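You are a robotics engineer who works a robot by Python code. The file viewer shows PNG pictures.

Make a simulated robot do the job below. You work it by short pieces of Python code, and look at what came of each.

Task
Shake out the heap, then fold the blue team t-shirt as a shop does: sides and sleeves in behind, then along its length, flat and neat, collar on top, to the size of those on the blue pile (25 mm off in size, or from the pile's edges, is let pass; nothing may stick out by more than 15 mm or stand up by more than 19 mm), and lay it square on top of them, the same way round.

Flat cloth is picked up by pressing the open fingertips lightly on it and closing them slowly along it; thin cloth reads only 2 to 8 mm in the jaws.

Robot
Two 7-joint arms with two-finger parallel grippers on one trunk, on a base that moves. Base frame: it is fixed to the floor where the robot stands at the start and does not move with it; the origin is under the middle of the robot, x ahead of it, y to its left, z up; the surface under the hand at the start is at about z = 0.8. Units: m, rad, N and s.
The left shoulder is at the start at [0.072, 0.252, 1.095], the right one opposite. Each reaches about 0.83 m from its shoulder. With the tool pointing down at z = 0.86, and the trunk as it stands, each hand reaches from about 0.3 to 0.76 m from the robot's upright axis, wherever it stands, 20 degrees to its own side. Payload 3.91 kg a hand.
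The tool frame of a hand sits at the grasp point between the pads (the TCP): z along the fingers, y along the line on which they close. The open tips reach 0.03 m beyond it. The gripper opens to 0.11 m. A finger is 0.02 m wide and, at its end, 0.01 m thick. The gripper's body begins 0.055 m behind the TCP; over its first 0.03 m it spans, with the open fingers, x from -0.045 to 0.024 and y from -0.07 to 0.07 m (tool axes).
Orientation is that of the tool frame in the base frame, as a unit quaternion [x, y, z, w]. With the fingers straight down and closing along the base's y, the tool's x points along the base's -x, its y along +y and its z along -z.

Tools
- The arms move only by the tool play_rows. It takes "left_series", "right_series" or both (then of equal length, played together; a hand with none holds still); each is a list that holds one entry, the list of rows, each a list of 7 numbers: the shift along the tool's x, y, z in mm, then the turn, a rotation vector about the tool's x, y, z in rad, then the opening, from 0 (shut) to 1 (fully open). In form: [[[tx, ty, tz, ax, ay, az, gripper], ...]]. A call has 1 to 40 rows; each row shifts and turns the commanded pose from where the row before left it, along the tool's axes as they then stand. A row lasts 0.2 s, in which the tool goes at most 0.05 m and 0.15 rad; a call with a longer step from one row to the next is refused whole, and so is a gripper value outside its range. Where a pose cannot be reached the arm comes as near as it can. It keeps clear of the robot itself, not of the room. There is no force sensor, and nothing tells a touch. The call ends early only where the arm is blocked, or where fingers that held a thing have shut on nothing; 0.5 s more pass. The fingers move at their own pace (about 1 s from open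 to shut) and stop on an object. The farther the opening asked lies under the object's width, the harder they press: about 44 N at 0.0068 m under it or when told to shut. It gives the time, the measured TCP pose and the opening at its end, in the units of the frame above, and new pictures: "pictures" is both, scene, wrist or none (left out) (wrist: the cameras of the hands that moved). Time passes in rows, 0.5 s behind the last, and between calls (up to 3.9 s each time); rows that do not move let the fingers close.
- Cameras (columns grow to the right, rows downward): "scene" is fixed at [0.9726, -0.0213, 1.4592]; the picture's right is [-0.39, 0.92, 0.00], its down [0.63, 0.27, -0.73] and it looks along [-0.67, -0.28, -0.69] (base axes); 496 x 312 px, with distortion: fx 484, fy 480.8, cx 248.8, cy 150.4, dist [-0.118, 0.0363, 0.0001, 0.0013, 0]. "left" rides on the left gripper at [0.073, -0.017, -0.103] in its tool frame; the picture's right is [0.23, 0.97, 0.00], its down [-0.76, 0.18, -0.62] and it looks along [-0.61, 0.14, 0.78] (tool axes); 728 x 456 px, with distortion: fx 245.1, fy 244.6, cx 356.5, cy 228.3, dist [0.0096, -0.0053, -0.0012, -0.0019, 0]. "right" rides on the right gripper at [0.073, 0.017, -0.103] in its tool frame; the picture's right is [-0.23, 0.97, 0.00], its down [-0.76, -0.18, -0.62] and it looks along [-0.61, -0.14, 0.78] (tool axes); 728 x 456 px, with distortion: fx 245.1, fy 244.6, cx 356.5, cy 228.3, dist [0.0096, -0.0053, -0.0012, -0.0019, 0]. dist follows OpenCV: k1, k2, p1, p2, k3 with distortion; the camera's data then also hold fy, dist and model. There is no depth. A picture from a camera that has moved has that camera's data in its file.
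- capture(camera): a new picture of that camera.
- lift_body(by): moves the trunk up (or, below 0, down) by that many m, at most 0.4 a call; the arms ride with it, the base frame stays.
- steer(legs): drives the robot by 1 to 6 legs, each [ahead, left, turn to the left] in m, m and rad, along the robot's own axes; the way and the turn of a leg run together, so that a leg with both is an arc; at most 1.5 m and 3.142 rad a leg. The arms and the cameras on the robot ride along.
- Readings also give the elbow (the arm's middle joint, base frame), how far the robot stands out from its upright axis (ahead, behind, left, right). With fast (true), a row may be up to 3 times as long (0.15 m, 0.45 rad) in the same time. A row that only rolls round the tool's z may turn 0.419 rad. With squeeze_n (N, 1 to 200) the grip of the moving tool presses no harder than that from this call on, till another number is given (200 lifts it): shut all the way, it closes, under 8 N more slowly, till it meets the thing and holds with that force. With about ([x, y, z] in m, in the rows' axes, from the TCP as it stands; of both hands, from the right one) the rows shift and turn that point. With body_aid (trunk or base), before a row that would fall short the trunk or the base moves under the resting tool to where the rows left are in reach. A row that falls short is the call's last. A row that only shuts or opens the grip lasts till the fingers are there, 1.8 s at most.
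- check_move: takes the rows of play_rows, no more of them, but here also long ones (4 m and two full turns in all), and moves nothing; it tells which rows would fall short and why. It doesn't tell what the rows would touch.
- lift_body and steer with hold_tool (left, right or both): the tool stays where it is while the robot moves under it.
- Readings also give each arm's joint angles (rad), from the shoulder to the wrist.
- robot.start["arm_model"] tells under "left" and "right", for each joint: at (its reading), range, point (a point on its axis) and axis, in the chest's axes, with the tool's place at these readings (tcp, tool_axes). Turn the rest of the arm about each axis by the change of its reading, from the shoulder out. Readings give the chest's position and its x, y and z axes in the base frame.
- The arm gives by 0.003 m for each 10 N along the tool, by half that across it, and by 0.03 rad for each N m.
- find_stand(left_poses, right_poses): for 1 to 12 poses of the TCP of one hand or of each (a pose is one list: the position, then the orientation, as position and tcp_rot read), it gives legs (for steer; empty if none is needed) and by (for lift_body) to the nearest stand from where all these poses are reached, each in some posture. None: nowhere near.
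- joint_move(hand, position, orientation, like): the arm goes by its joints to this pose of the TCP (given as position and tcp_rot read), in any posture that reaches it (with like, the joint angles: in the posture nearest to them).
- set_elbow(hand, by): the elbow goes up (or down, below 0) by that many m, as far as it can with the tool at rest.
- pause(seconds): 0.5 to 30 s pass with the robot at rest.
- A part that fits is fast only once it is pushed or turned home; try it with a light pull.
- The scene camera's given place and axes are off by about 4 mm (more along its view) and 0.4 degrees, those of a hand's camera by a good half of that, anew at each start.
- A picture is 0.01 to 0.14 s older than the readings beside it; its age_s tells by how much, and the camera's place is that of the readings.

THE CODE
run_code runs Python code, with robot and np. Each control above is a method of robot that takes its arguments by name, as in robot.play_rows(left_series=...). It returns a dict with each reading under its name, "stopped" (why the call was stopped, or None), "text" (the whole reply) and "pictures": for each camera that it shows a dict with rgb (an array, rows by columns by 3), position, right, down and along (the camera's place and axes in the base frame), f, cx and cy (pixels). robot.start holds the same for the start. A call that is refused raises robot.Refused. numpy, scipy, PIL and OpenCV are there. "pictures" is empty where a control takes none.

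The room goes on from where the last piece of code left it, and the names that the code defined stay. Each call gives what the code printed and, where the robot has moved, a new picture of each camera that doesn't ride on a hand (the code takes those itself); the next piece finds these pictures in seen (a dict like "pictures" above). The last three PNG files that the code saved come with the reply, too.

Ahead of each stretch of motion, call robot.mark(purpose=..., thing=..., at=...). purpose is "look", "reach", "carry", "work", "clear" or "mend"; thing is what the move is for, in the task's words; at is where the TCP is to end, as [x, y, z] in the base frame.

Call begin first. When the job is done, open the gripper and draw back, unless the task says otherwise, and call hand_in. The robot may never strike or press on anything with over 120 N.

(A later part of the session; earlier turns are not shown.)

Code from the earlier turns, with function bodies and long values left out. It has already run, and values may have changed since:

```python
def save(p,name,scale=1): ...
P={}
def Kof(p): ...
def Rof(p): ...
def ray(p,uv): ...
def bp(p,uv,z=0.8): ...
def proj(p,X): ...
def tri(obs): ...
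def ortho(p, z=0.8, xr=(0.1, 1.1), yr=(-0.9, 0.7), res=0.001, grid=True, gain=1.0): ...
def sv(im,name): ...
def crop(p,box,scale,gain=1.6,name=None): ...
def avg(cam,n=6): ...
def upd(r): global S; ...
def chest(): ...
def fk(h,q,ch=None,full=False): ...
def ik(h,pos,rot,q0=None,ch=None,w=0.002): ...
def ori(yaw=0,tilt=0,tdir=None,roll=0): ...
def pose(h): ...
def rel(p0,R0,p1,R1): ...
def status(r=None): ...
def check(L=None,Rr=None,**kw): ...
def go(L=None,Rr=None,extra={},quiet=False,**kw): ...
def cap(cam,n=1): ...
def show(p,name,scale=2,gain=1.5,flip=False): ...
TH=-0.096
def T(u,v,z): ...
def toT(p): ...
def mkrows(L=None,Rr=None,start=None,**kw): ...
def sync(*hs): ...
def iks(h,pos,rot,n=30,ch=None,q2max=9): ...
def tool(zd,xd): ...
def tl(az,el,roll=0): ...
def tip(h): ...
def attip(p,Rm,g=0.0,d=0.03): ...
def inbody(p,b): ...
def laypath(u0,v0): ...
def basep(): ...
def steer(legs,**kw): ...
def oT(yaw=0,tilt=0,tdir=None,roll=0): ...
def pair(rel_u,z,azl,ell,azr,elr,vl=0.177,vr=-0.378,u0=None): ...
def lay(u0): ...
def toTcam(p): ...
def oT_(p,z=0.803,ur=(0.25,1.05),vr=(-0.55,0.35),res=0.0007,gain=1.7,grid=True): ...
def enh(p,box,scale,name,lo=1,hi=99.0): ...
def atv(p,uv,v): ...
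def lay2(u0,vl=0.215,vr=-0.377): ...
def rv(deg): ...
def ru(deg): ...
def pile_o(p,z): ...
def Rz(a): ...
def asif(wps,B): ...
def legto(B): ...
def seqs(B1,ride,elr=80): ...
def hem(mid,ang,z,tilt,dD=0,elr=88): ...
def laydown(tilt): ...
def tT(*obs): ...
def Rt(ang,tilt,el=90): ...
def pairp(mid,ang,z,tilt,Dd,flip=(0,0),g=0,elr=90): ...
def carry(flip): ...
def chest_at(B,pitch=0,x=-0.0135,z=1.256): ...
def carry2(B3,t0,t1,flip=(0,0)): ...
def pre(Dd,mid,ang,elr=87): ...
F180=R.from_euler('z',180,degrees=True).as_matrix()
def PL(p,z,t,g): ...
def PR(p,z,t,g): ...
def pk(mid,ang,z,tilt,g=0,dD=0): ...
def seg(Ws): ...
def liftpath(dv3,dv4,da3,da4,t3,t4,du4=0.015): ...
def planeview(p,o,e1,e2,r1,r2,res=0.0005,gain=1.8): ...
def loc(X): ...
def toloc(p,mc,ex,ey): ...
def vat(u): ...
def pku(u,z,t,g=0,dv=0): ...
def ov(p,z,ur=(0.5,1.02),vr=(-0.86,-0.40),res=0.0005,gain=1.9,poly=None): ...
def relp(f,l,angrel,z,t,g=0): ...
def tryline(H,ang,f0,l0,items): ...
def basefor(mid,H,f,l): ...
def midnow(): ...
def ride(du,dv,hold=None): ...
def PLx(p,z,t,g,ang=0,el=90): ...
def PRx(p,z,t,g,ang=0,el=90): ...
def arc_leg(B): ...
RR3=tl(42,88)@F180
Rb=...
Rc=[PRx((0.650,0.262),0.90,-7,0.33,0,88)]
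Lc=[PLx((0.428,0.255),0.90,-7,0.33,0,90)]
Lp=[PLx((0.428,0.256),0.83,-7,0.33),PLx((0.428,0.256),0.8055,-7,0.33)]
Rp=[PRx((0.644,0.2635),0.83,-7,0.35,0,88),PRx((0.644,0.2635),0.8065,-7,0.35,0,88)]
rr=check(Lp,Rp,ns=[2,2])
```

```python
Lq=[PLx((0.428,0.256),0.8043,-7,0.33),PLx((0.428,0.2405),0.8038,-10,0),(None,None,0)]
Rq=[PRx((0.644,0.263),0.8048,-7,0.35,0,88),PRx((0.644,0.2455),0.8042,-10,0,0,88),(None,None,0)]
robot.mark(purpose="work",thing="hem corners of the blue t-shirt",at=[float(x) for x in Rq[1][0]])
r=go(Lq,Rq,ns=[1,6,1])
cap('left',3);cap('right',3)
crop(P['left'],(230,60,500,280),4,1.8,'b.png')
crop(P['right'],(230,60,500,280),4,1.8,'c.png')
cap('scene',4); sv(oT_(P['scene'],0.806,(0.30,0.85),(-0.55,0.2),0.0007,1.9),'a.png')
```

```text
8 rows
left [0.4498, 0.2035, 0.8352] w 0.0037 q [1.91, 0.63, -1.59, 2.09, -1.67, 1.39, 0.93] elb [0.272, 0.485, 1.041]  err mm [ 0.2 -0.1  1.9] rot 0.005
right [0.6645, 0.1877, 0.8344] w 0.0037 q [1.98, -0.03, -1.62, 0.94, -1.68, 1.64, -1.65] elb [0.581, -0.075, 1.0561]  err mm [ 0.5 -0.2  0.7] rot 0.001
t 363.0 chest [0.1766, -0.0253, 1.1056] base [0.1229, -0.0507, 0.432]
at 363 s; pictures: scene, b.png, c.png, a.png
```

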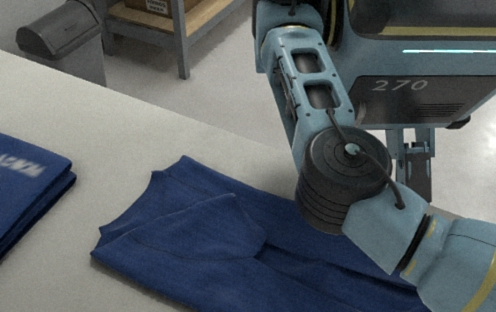

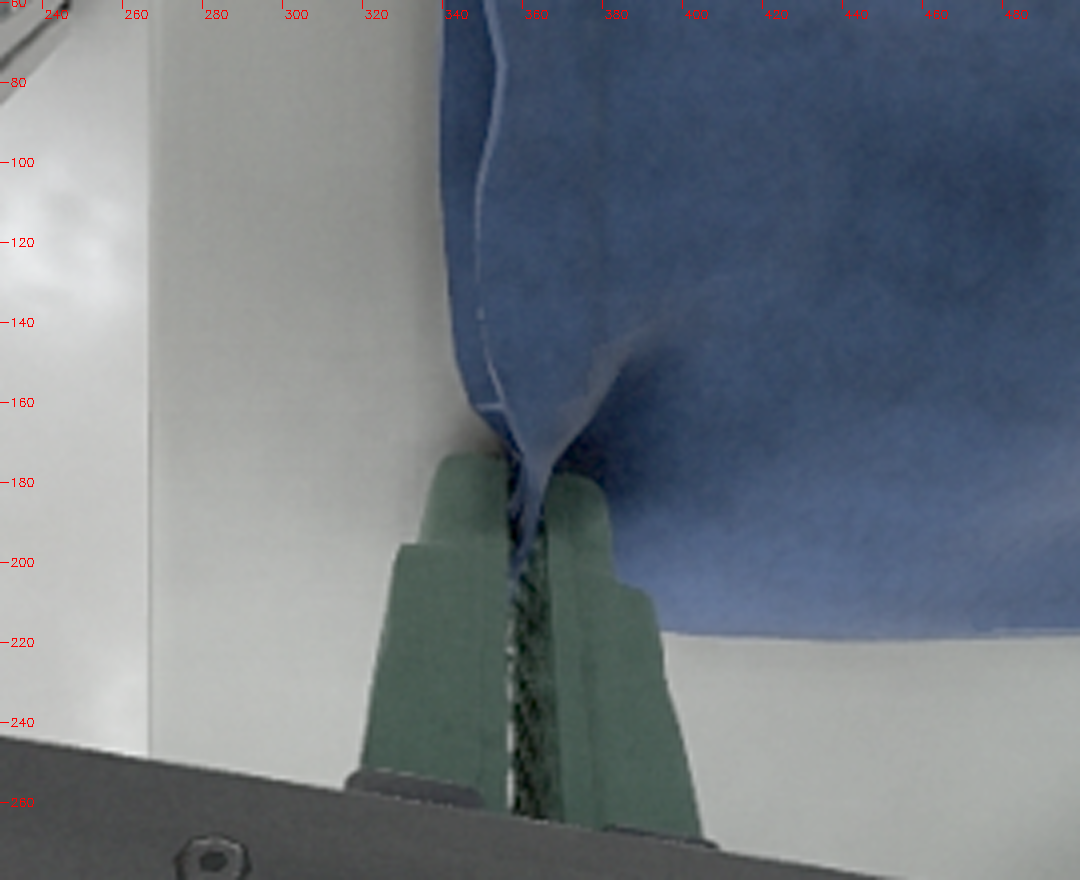

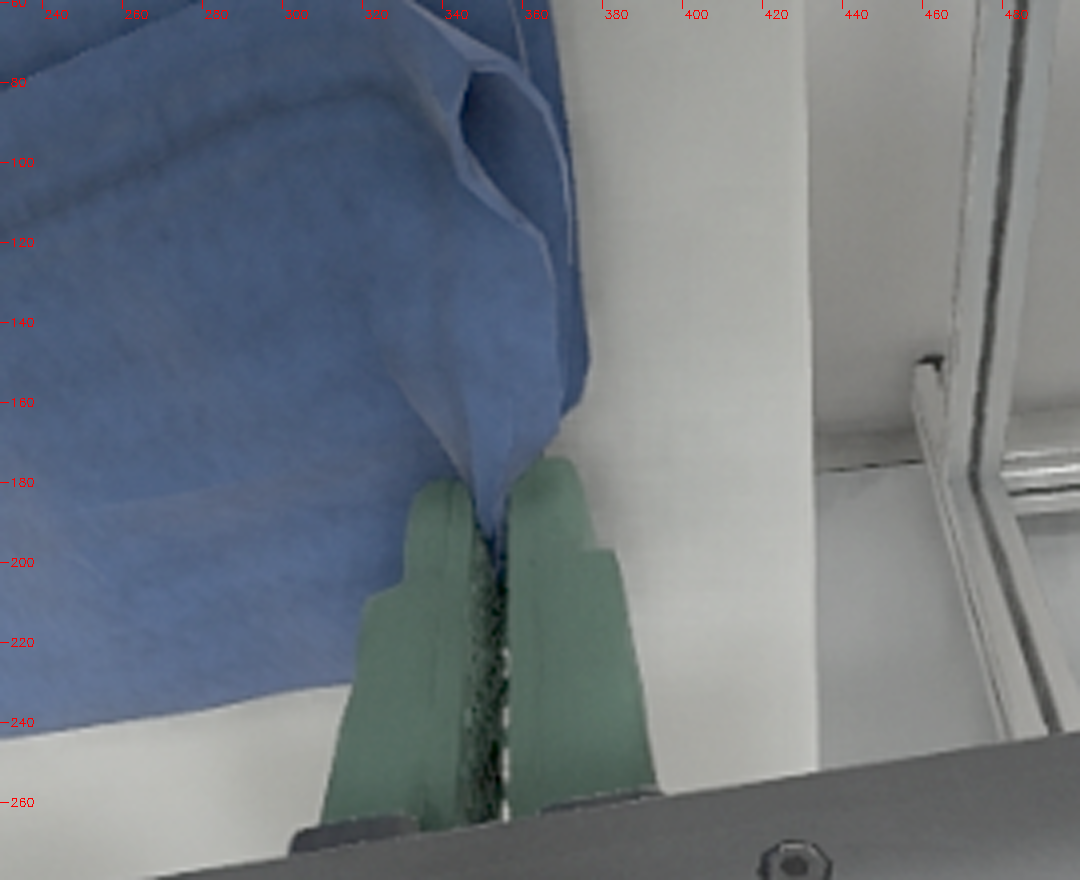

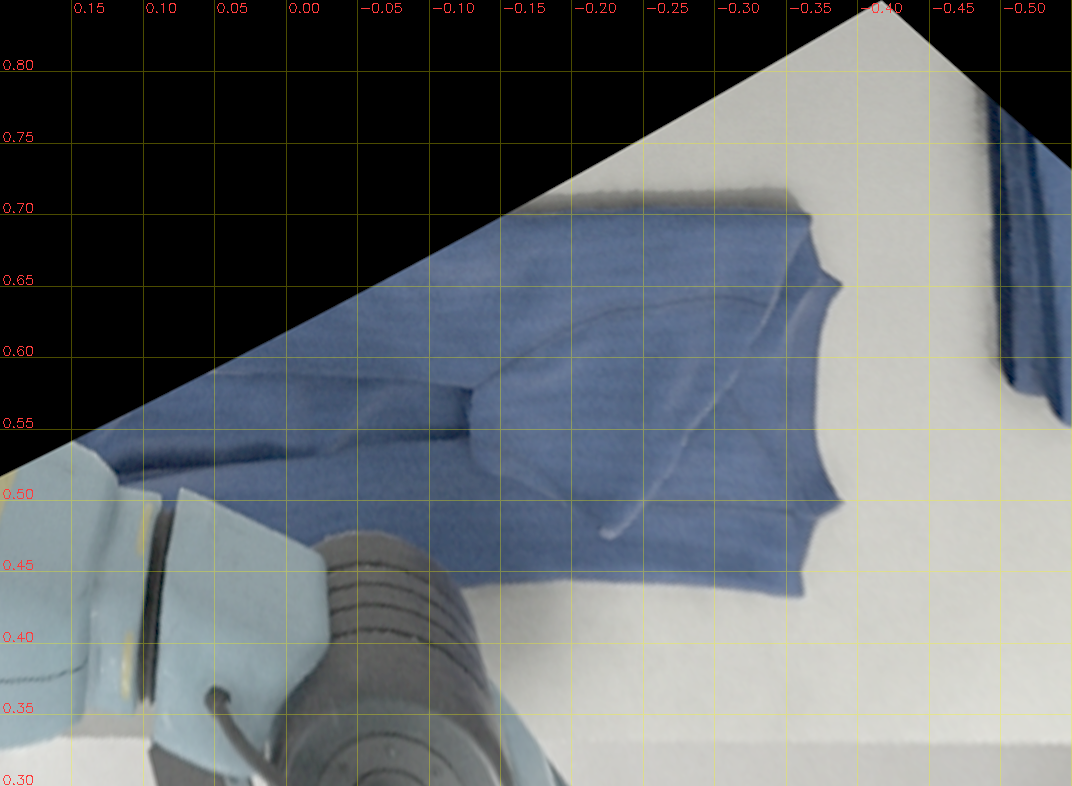

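```python
def pair(uL,vL,uR,vR,z,t,g=0,elR=88,elL=90): return PLx((uL,vL),z,t,g,0,elL),PRx((uR,vR),z,t,g,0,elR)
up=[pair(0.440,0.240,0.656,0.243,0.85,-10),pair(0.452,0.232,0.668,0.234,0.91,-10),pair(0.457,0.195,0.673,0.196,0.965,-8),pair(0.458,0.145,0.674,0.145,1.0,-4)]
L,Rr=seg(up); rr=check(L,Rr,ns=[2,2,2,2])
p0,h0=basep(); print(toT(p0),np.degrees(h0-TH))
for B in [(0.127,-0.42,30.2),(0.11,-0.44,30.2),(0.09,-0.48,30.2)]:
    dv=B[1]+0.039; du=B[0]-0.127
    dn=[pair(0.458,-0.29,0.674,-0.292,0.94,5),pair(0.458,-0.322,0.674,-0.325,0.87,12),pair(0.458,-0.333,0.674,-0.336,0.824,15),
        pair(0.458,-0.368,0.674,-0.371,0.826,15,0.3),pair(0.458,-0.36,0.674,-0.36,0.88,12,0.38),pair(0.458,-0.35,0.674,-0.353,0.806,10,0.38),pair(0.458,-0.33,0.674,-0.333,0.806,17,0),
        pair(0.458,-0.31,0.674,-0.313,0.90,17,0),pair(0.50,-0.22,0.716,-0.223,1.03,17,0)]
    L2_,R2_=seg(dn)
    print(B); rr=check([L[-1]]+asif(L2_,B),[Rr[-1]]+asif(R2_,B),step=0.12) if False else check([L[-1]]+asif(L2_,B),[Rr[-1]]+asif(R2_,B),ns=[5]+[2]*8+[4])
```

```text
8 rows: every row is in reach
[ 0.12719384 -0.03868627  0.        ] 30.25217158290747
(0.127, -0.42, 30.2)
26 rows: every row is in reach
(0.11, -0.44, 30.2)
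26 rows: every row is in reach
(0.09, -0.48, 30.2)
26 rows: every row is in reach
at 363 s; pictures: scene
```

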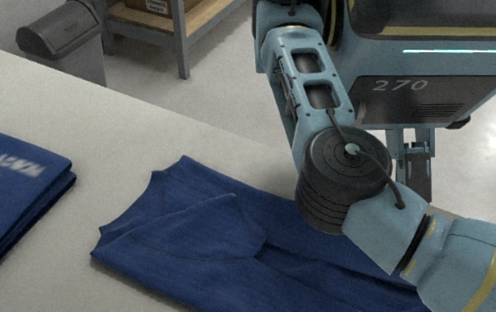

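```python
robot.mark(purpose="work",thing="blue t-shirt, fold along its length",at=[float(x) for x in pair(0.458,-0.333,0.674,-0.336,0.824,15)[1][0]])
r=go(L,Rr,ns=[2,2,2,2])
cap('left',3);cap('right',3);cap('scene',4)
show(P['left'],'b.png',1.6,1.7)
show(P['right'],'c.png',1.6,1.7)
show(P['scene'],'a.png',2.5,1.7)
```

```text
8 rows
left [0.4696, 0.1011, 1.0291] w 0.0037 q [2.29, 0.26, -1.38, 1.93, -1.28, 1.66, 1.19] elb [0.3581, 0.3959, 1.165]  err mm [-0.4 -1.4 -0.8] rot 0.004
right [0.6849, 0.0816, 1.0298] w 0.0036 q [2.35, 0.38, -1.57, 1.4, -1.39, 1.77, -1.59] elb [0.619, -0.2039, 1.174]  err mm [ 0.9 -0.3 -0.1] rot 0.007
t 365.7 chest [0.177, -0.025, 1.1055] base [0.1229, -0.0507, 0.432]
at 366 s; pictures: scene, b.png, c.png, a.png
```

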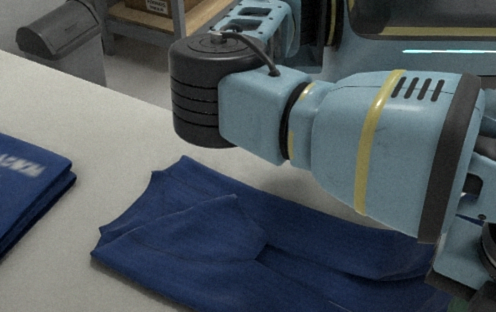

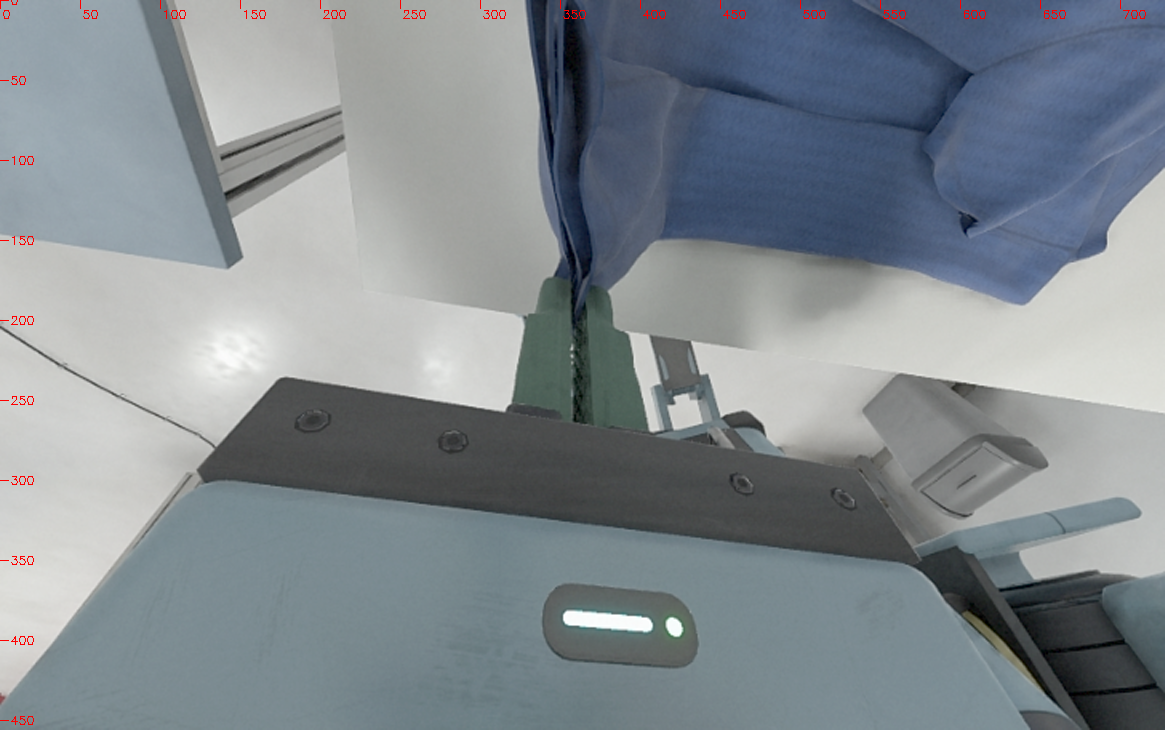

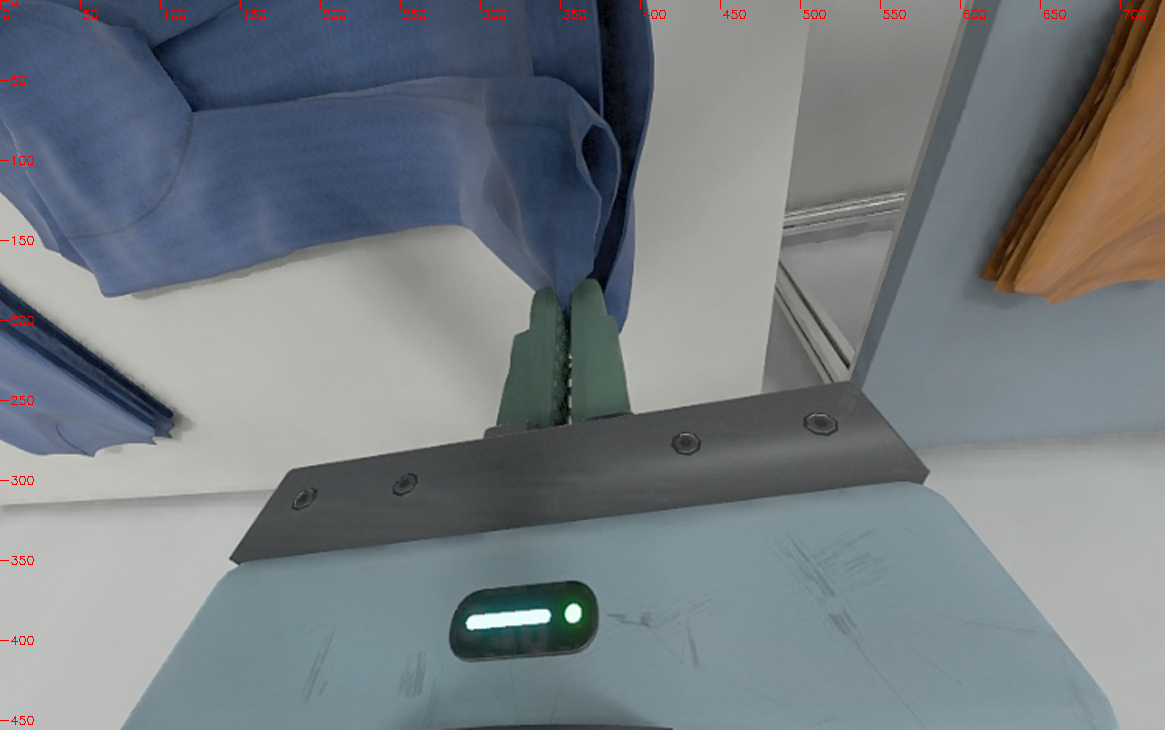

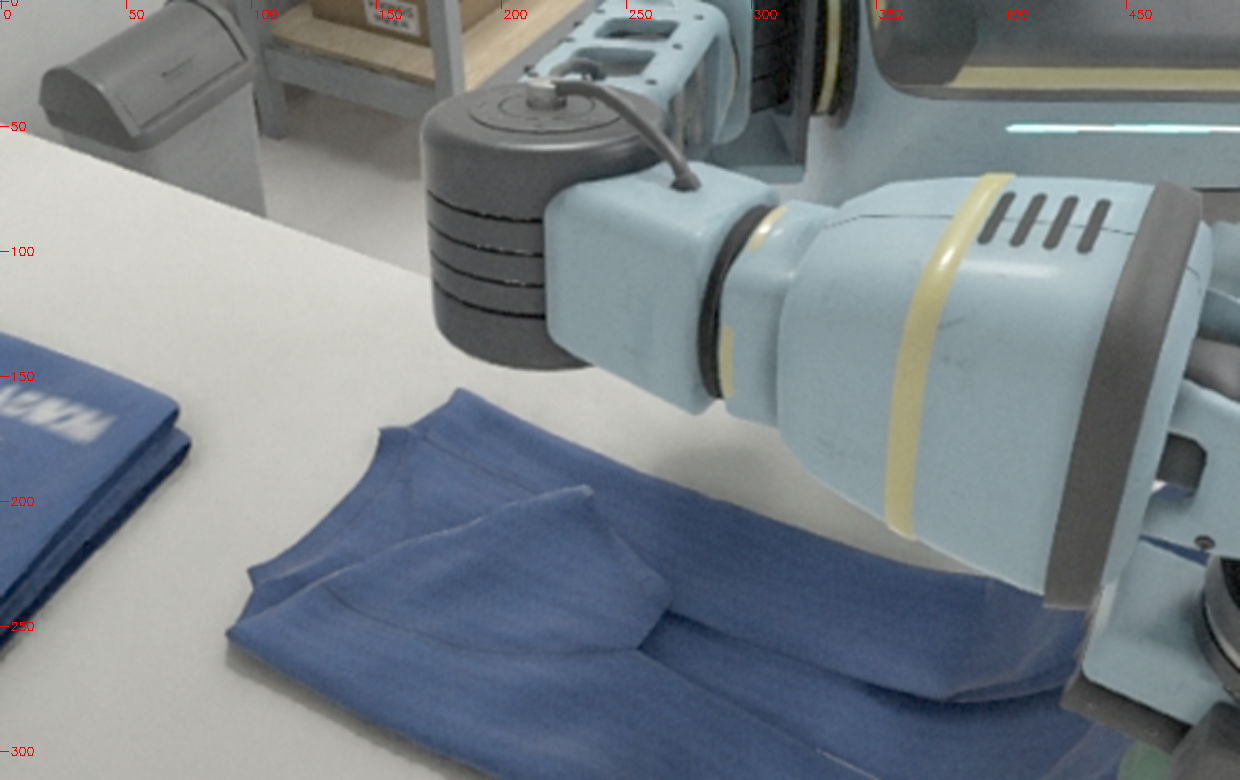

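```python
cap('left',6);cap('right',6)
crop(P['left'],(260,0,480,240),4.5,2.2,'b.png')
crop(P['right'],(250,0,470,240),4.5,2.2,'c.png')
```

```text
at 366 s; pictures: b.png, c.png
```

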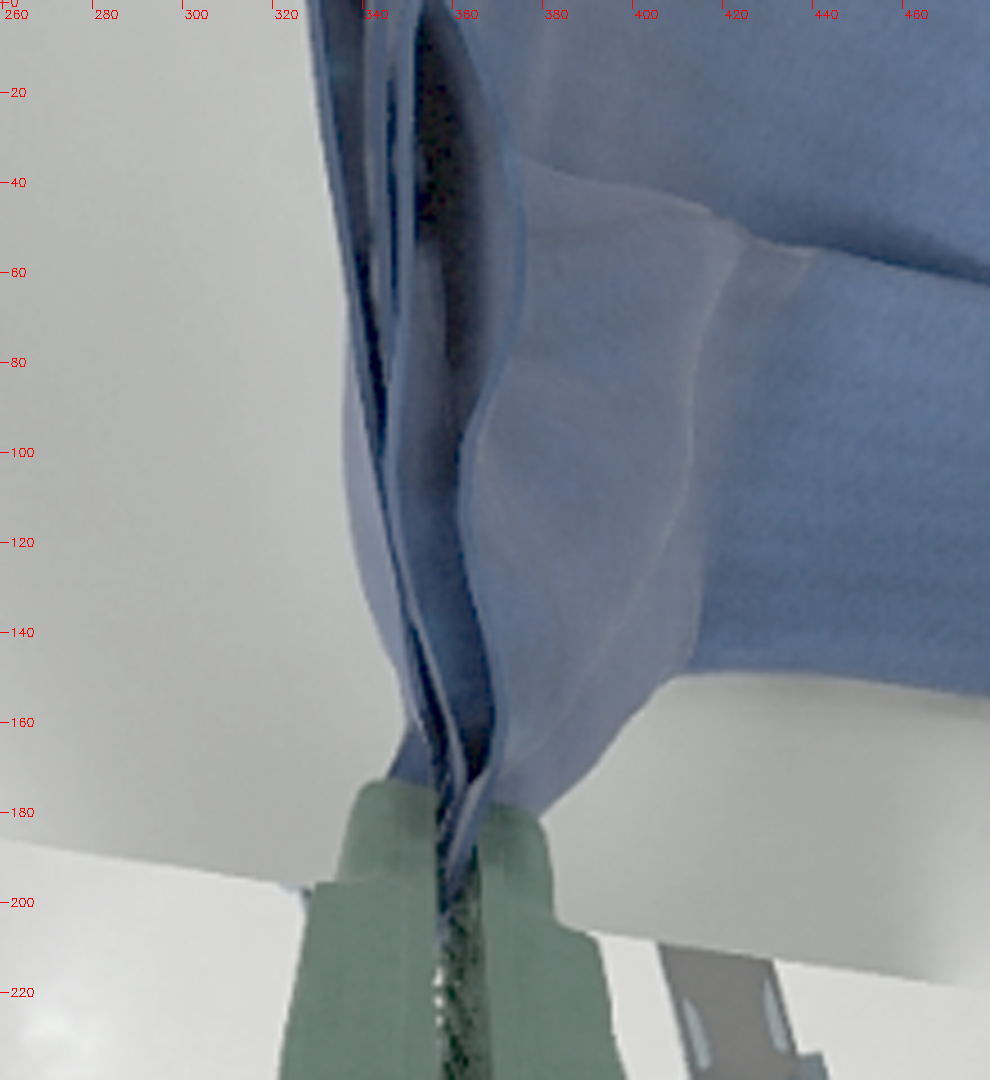

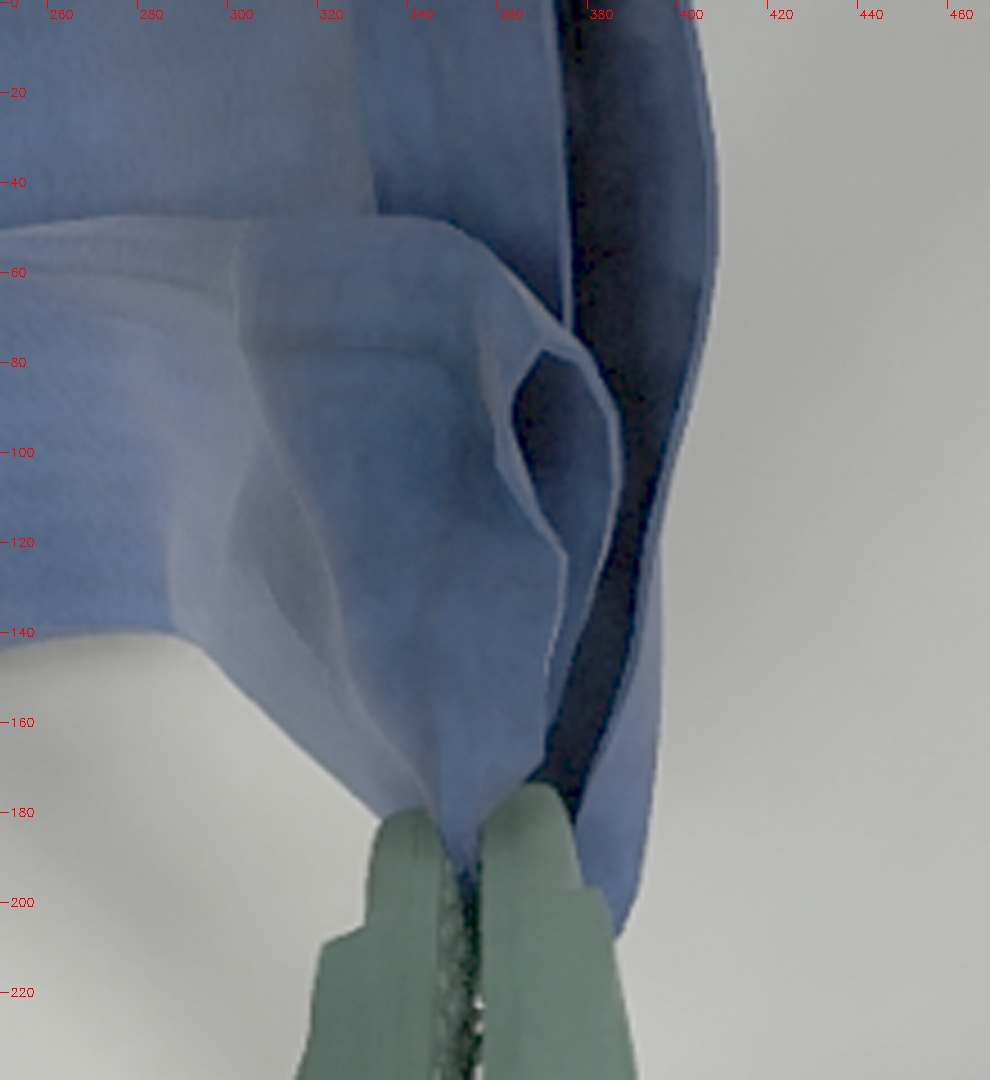

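```python
r=ride(0,-0.385)
p0,h0=basep(); print(toT(p0),np.degrees(h0-TH), toT(tip('left')),toT(tip('right')))
cap('left',3);cap('right',3);cap('scene',4)
sv(oT_(P['left'],0.808,(0.33,0.80),(-0.50,0.08),0.0005,1.9),'b.png')
sv(oT_(P['right'],0.808,(0.33,0.80),(-0.50,0.08),0.0005,1.9),'c.png')
show(P['scene'],'a.png',2.5,1.7)
```

```text
left [0.4302, -0.2789, 1.0294] w 0.0037 q [2.29, 0.26, -1.38, 1.93, -1.28, 1.66, 1.19] elb [0.317, 0.0159, 1.165]  err mm [0. 0. 0.] rot 0.000
right [0.6456, -0.2974, 1.03] w 0.0036 q [2.34, 0.38, -1.57, 1.4, -1.39, 1.77, -1.59] elb [0.5819, -0.582, 1.1741]  err mm [0. 0. 0.] rot 0.000
t 369.9 chest [0.1383, -0.407, 1.1055] base [0.0917, -0.4285, 0.432]
base in table frame [ 0.132 -0.418  0.   ] 0.528 stands out [0.61, 0.3, 0.37, 0.41]
[ 0.13235062 -0.4177373   0.        ] 30.25217158290747 [ 0.45499525 -0.23847974  0.9994736 ] [ 0.67202893 -0.23626225  1.00008797]
at 370 s; pictures: scene, b.png, c.png, a.png
```

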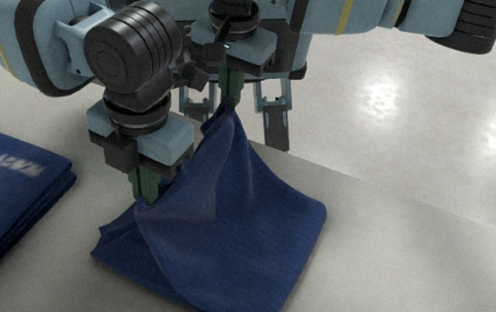

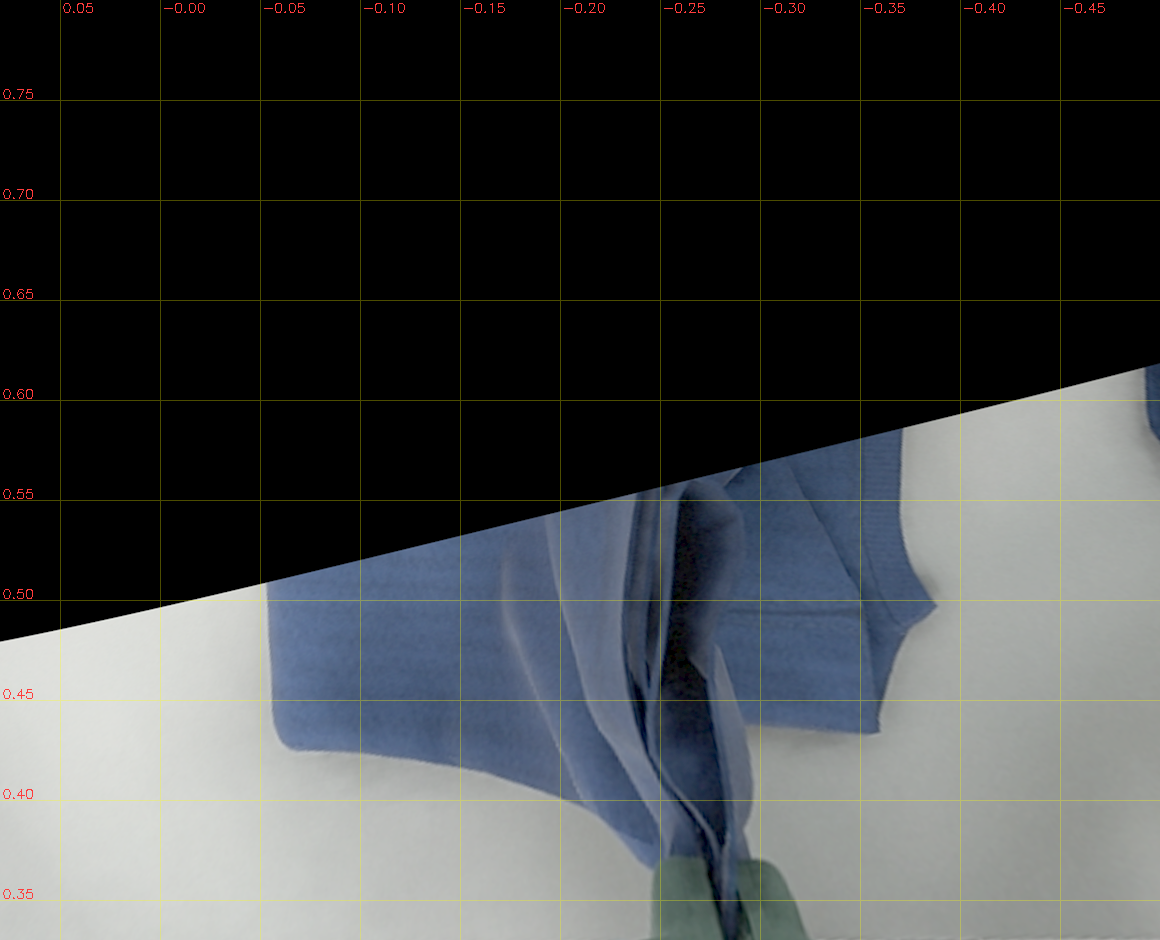

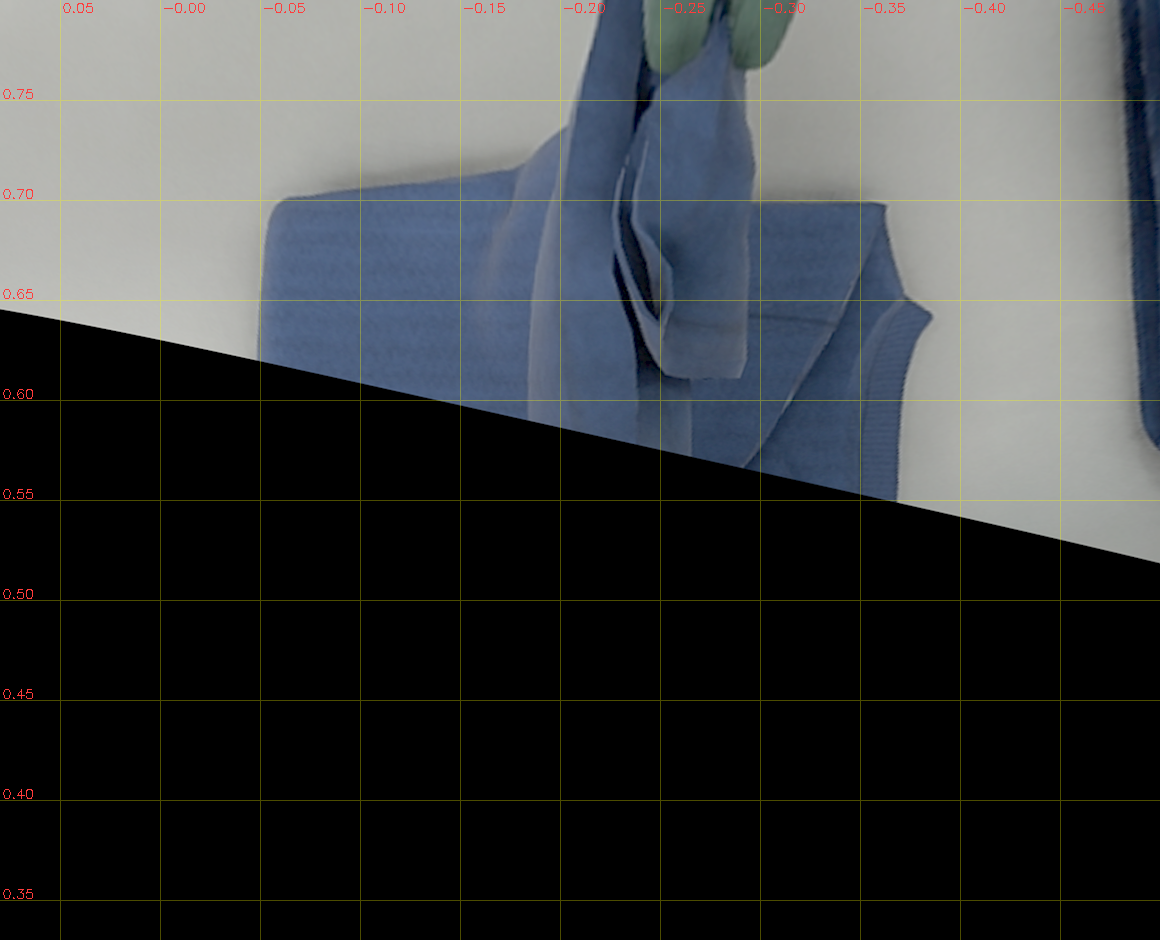

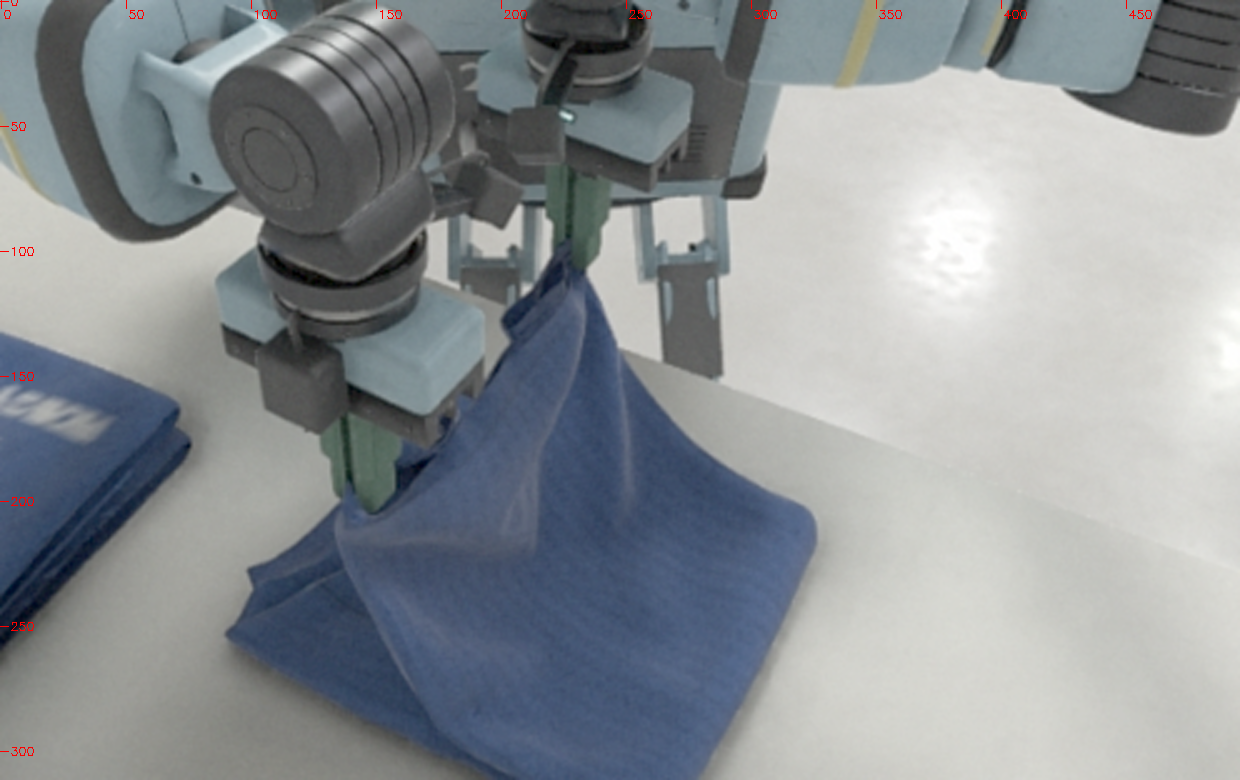

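```python
dn=[pair(0.458,-0.284,0.674,-0.284,0.94,5),pair(0.458,-0.315,0.674,-0.316,0.875,12),pair(0.458,-0.328,0.674,-0.330,0.828,15)]
L,Rr=seg(dn); rr=check(L,Rr,ns=[2,2,2])
if 'short' not in rr['text']:
    r=go(L,Rr,ns=[2,2,2])
    cap('left',3);cap('right',3);cap('scene',4)
    sv(oT_(P['left'],0.812,(0.33,0.80),(-0.50,0.08),0.0005,1.9),'b.png')
    sv(oT_(P['right'],0.812,(0.33,0.80),(-0.50,0.08),0.0005,1.9),'c.png')
    show(P['scene'],'a.png',2.5,1.7)
```

```text
6 rows: every row is in reach
6 rows
left [0.4239, -0.3772, 0.8571] w 0.0034 q [2.15, -0.22, -1.78, 1.76, -1.59, 1.6, 1.44] elb [0.3789, -0.1281, 1.1089]  err mm [0.2 0.9 0.1] rot 0.003
right [0.6373, -0.4007, 0.8574] w 0.0035 q [2.0, 0.9, -1.63, 1.94, -1.71, 1.22, -1.54] elb [0.5701, -0.75, 1.0742]  err mm [-0.2  0.   0.4] rot 0.006
t 372.5 chest [0.1382, -0.4068, 1.1062] base [0.0917, -0.4287, 0.432]
at 373 s; pictures: scene, b.png, c.png, a.png
```

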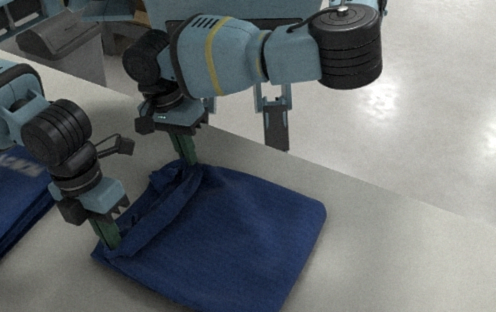

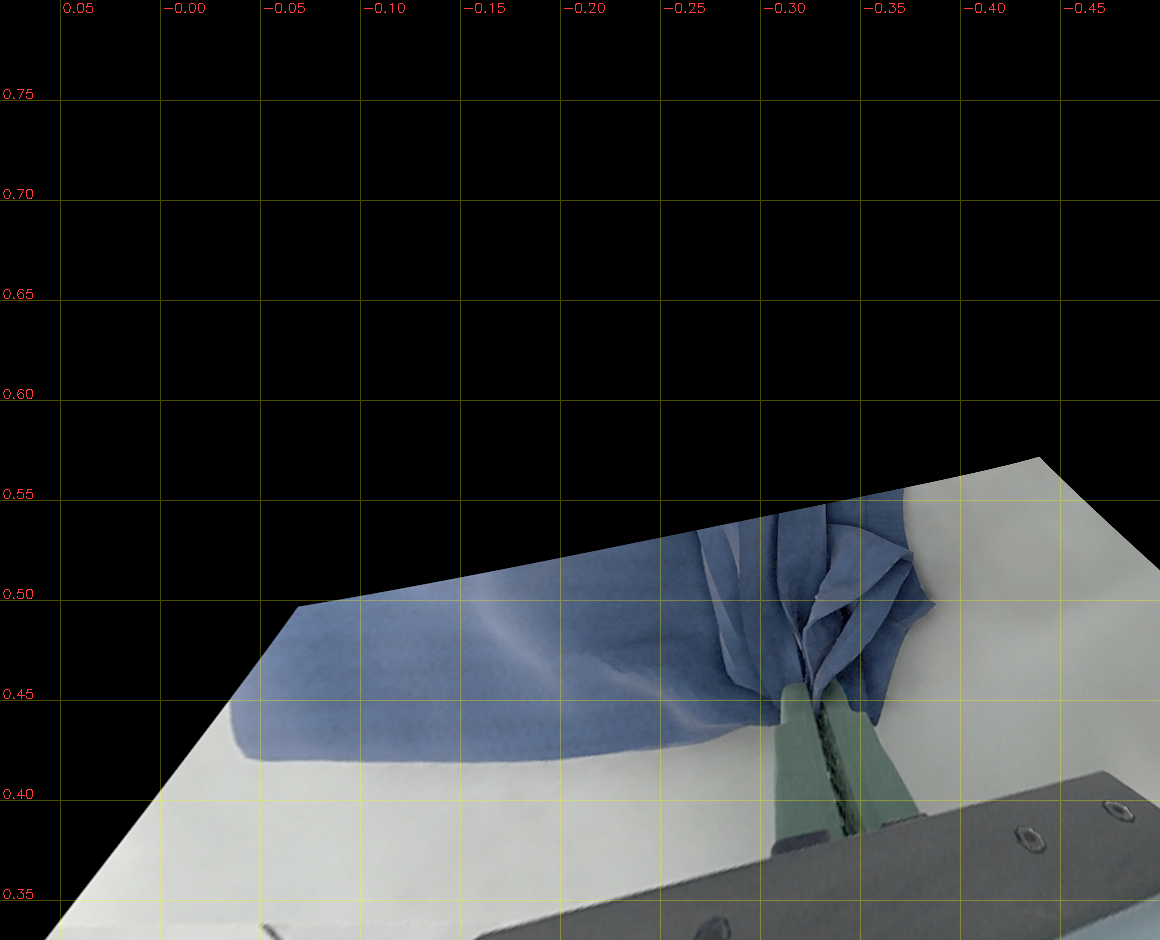

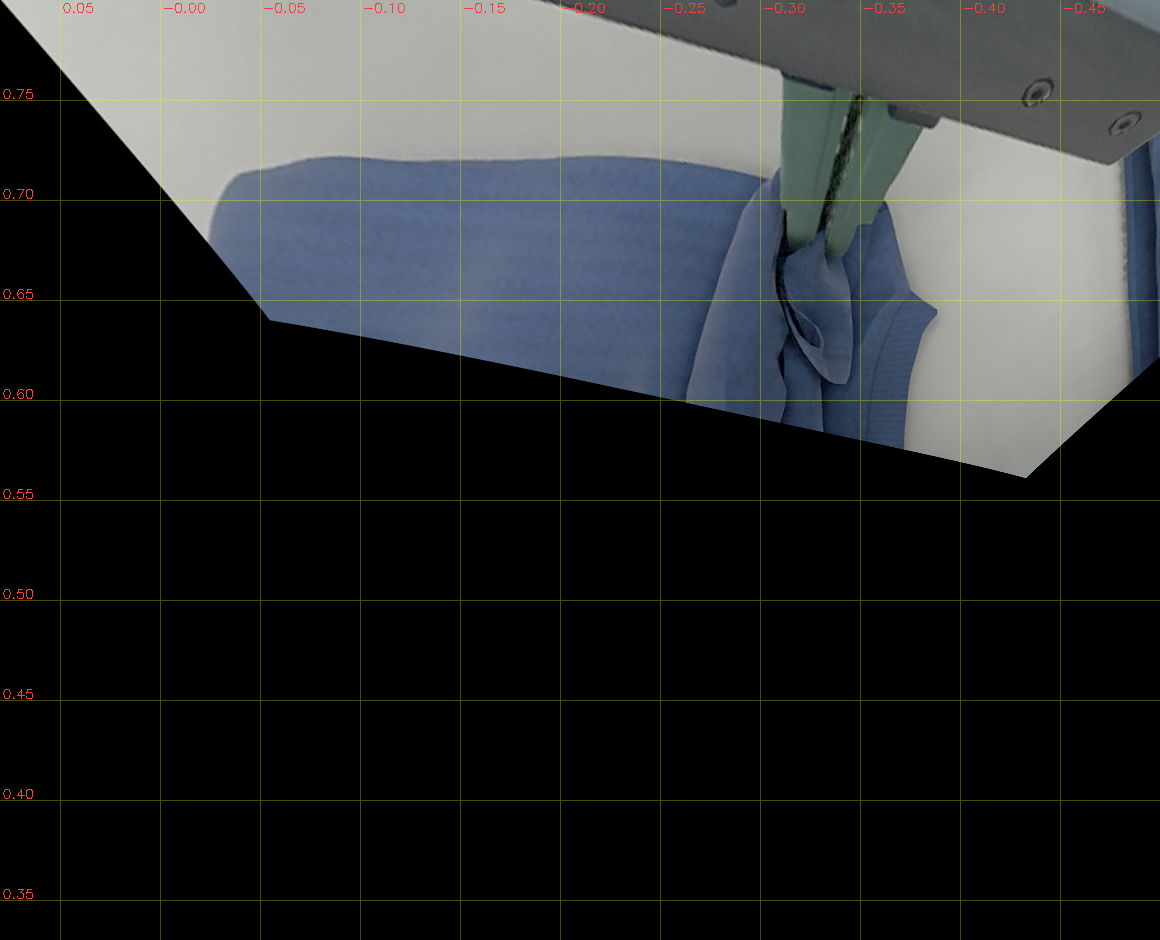

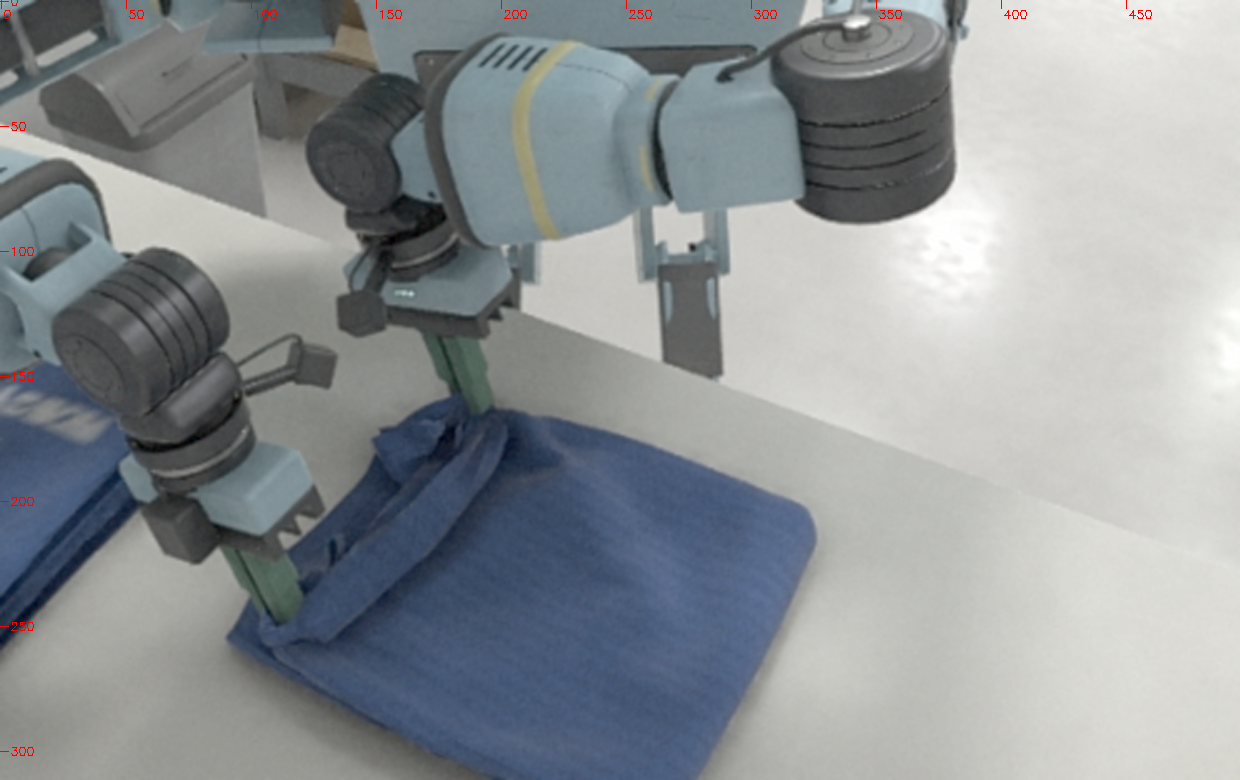

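```python
cap('left',6);cap('right',6);cap('scene',8)
crop(P['left'],(150,0,480,240),3.5,2.2,'b.png')
crop(P['right'],(250,0,580,240),3.5,2.2,'c.png')
crop(P['scene'],(80,140,260,300),6,2.2,'a.png')
```

```text
at 373 s; pictures: b.png, c.png, a.png
```

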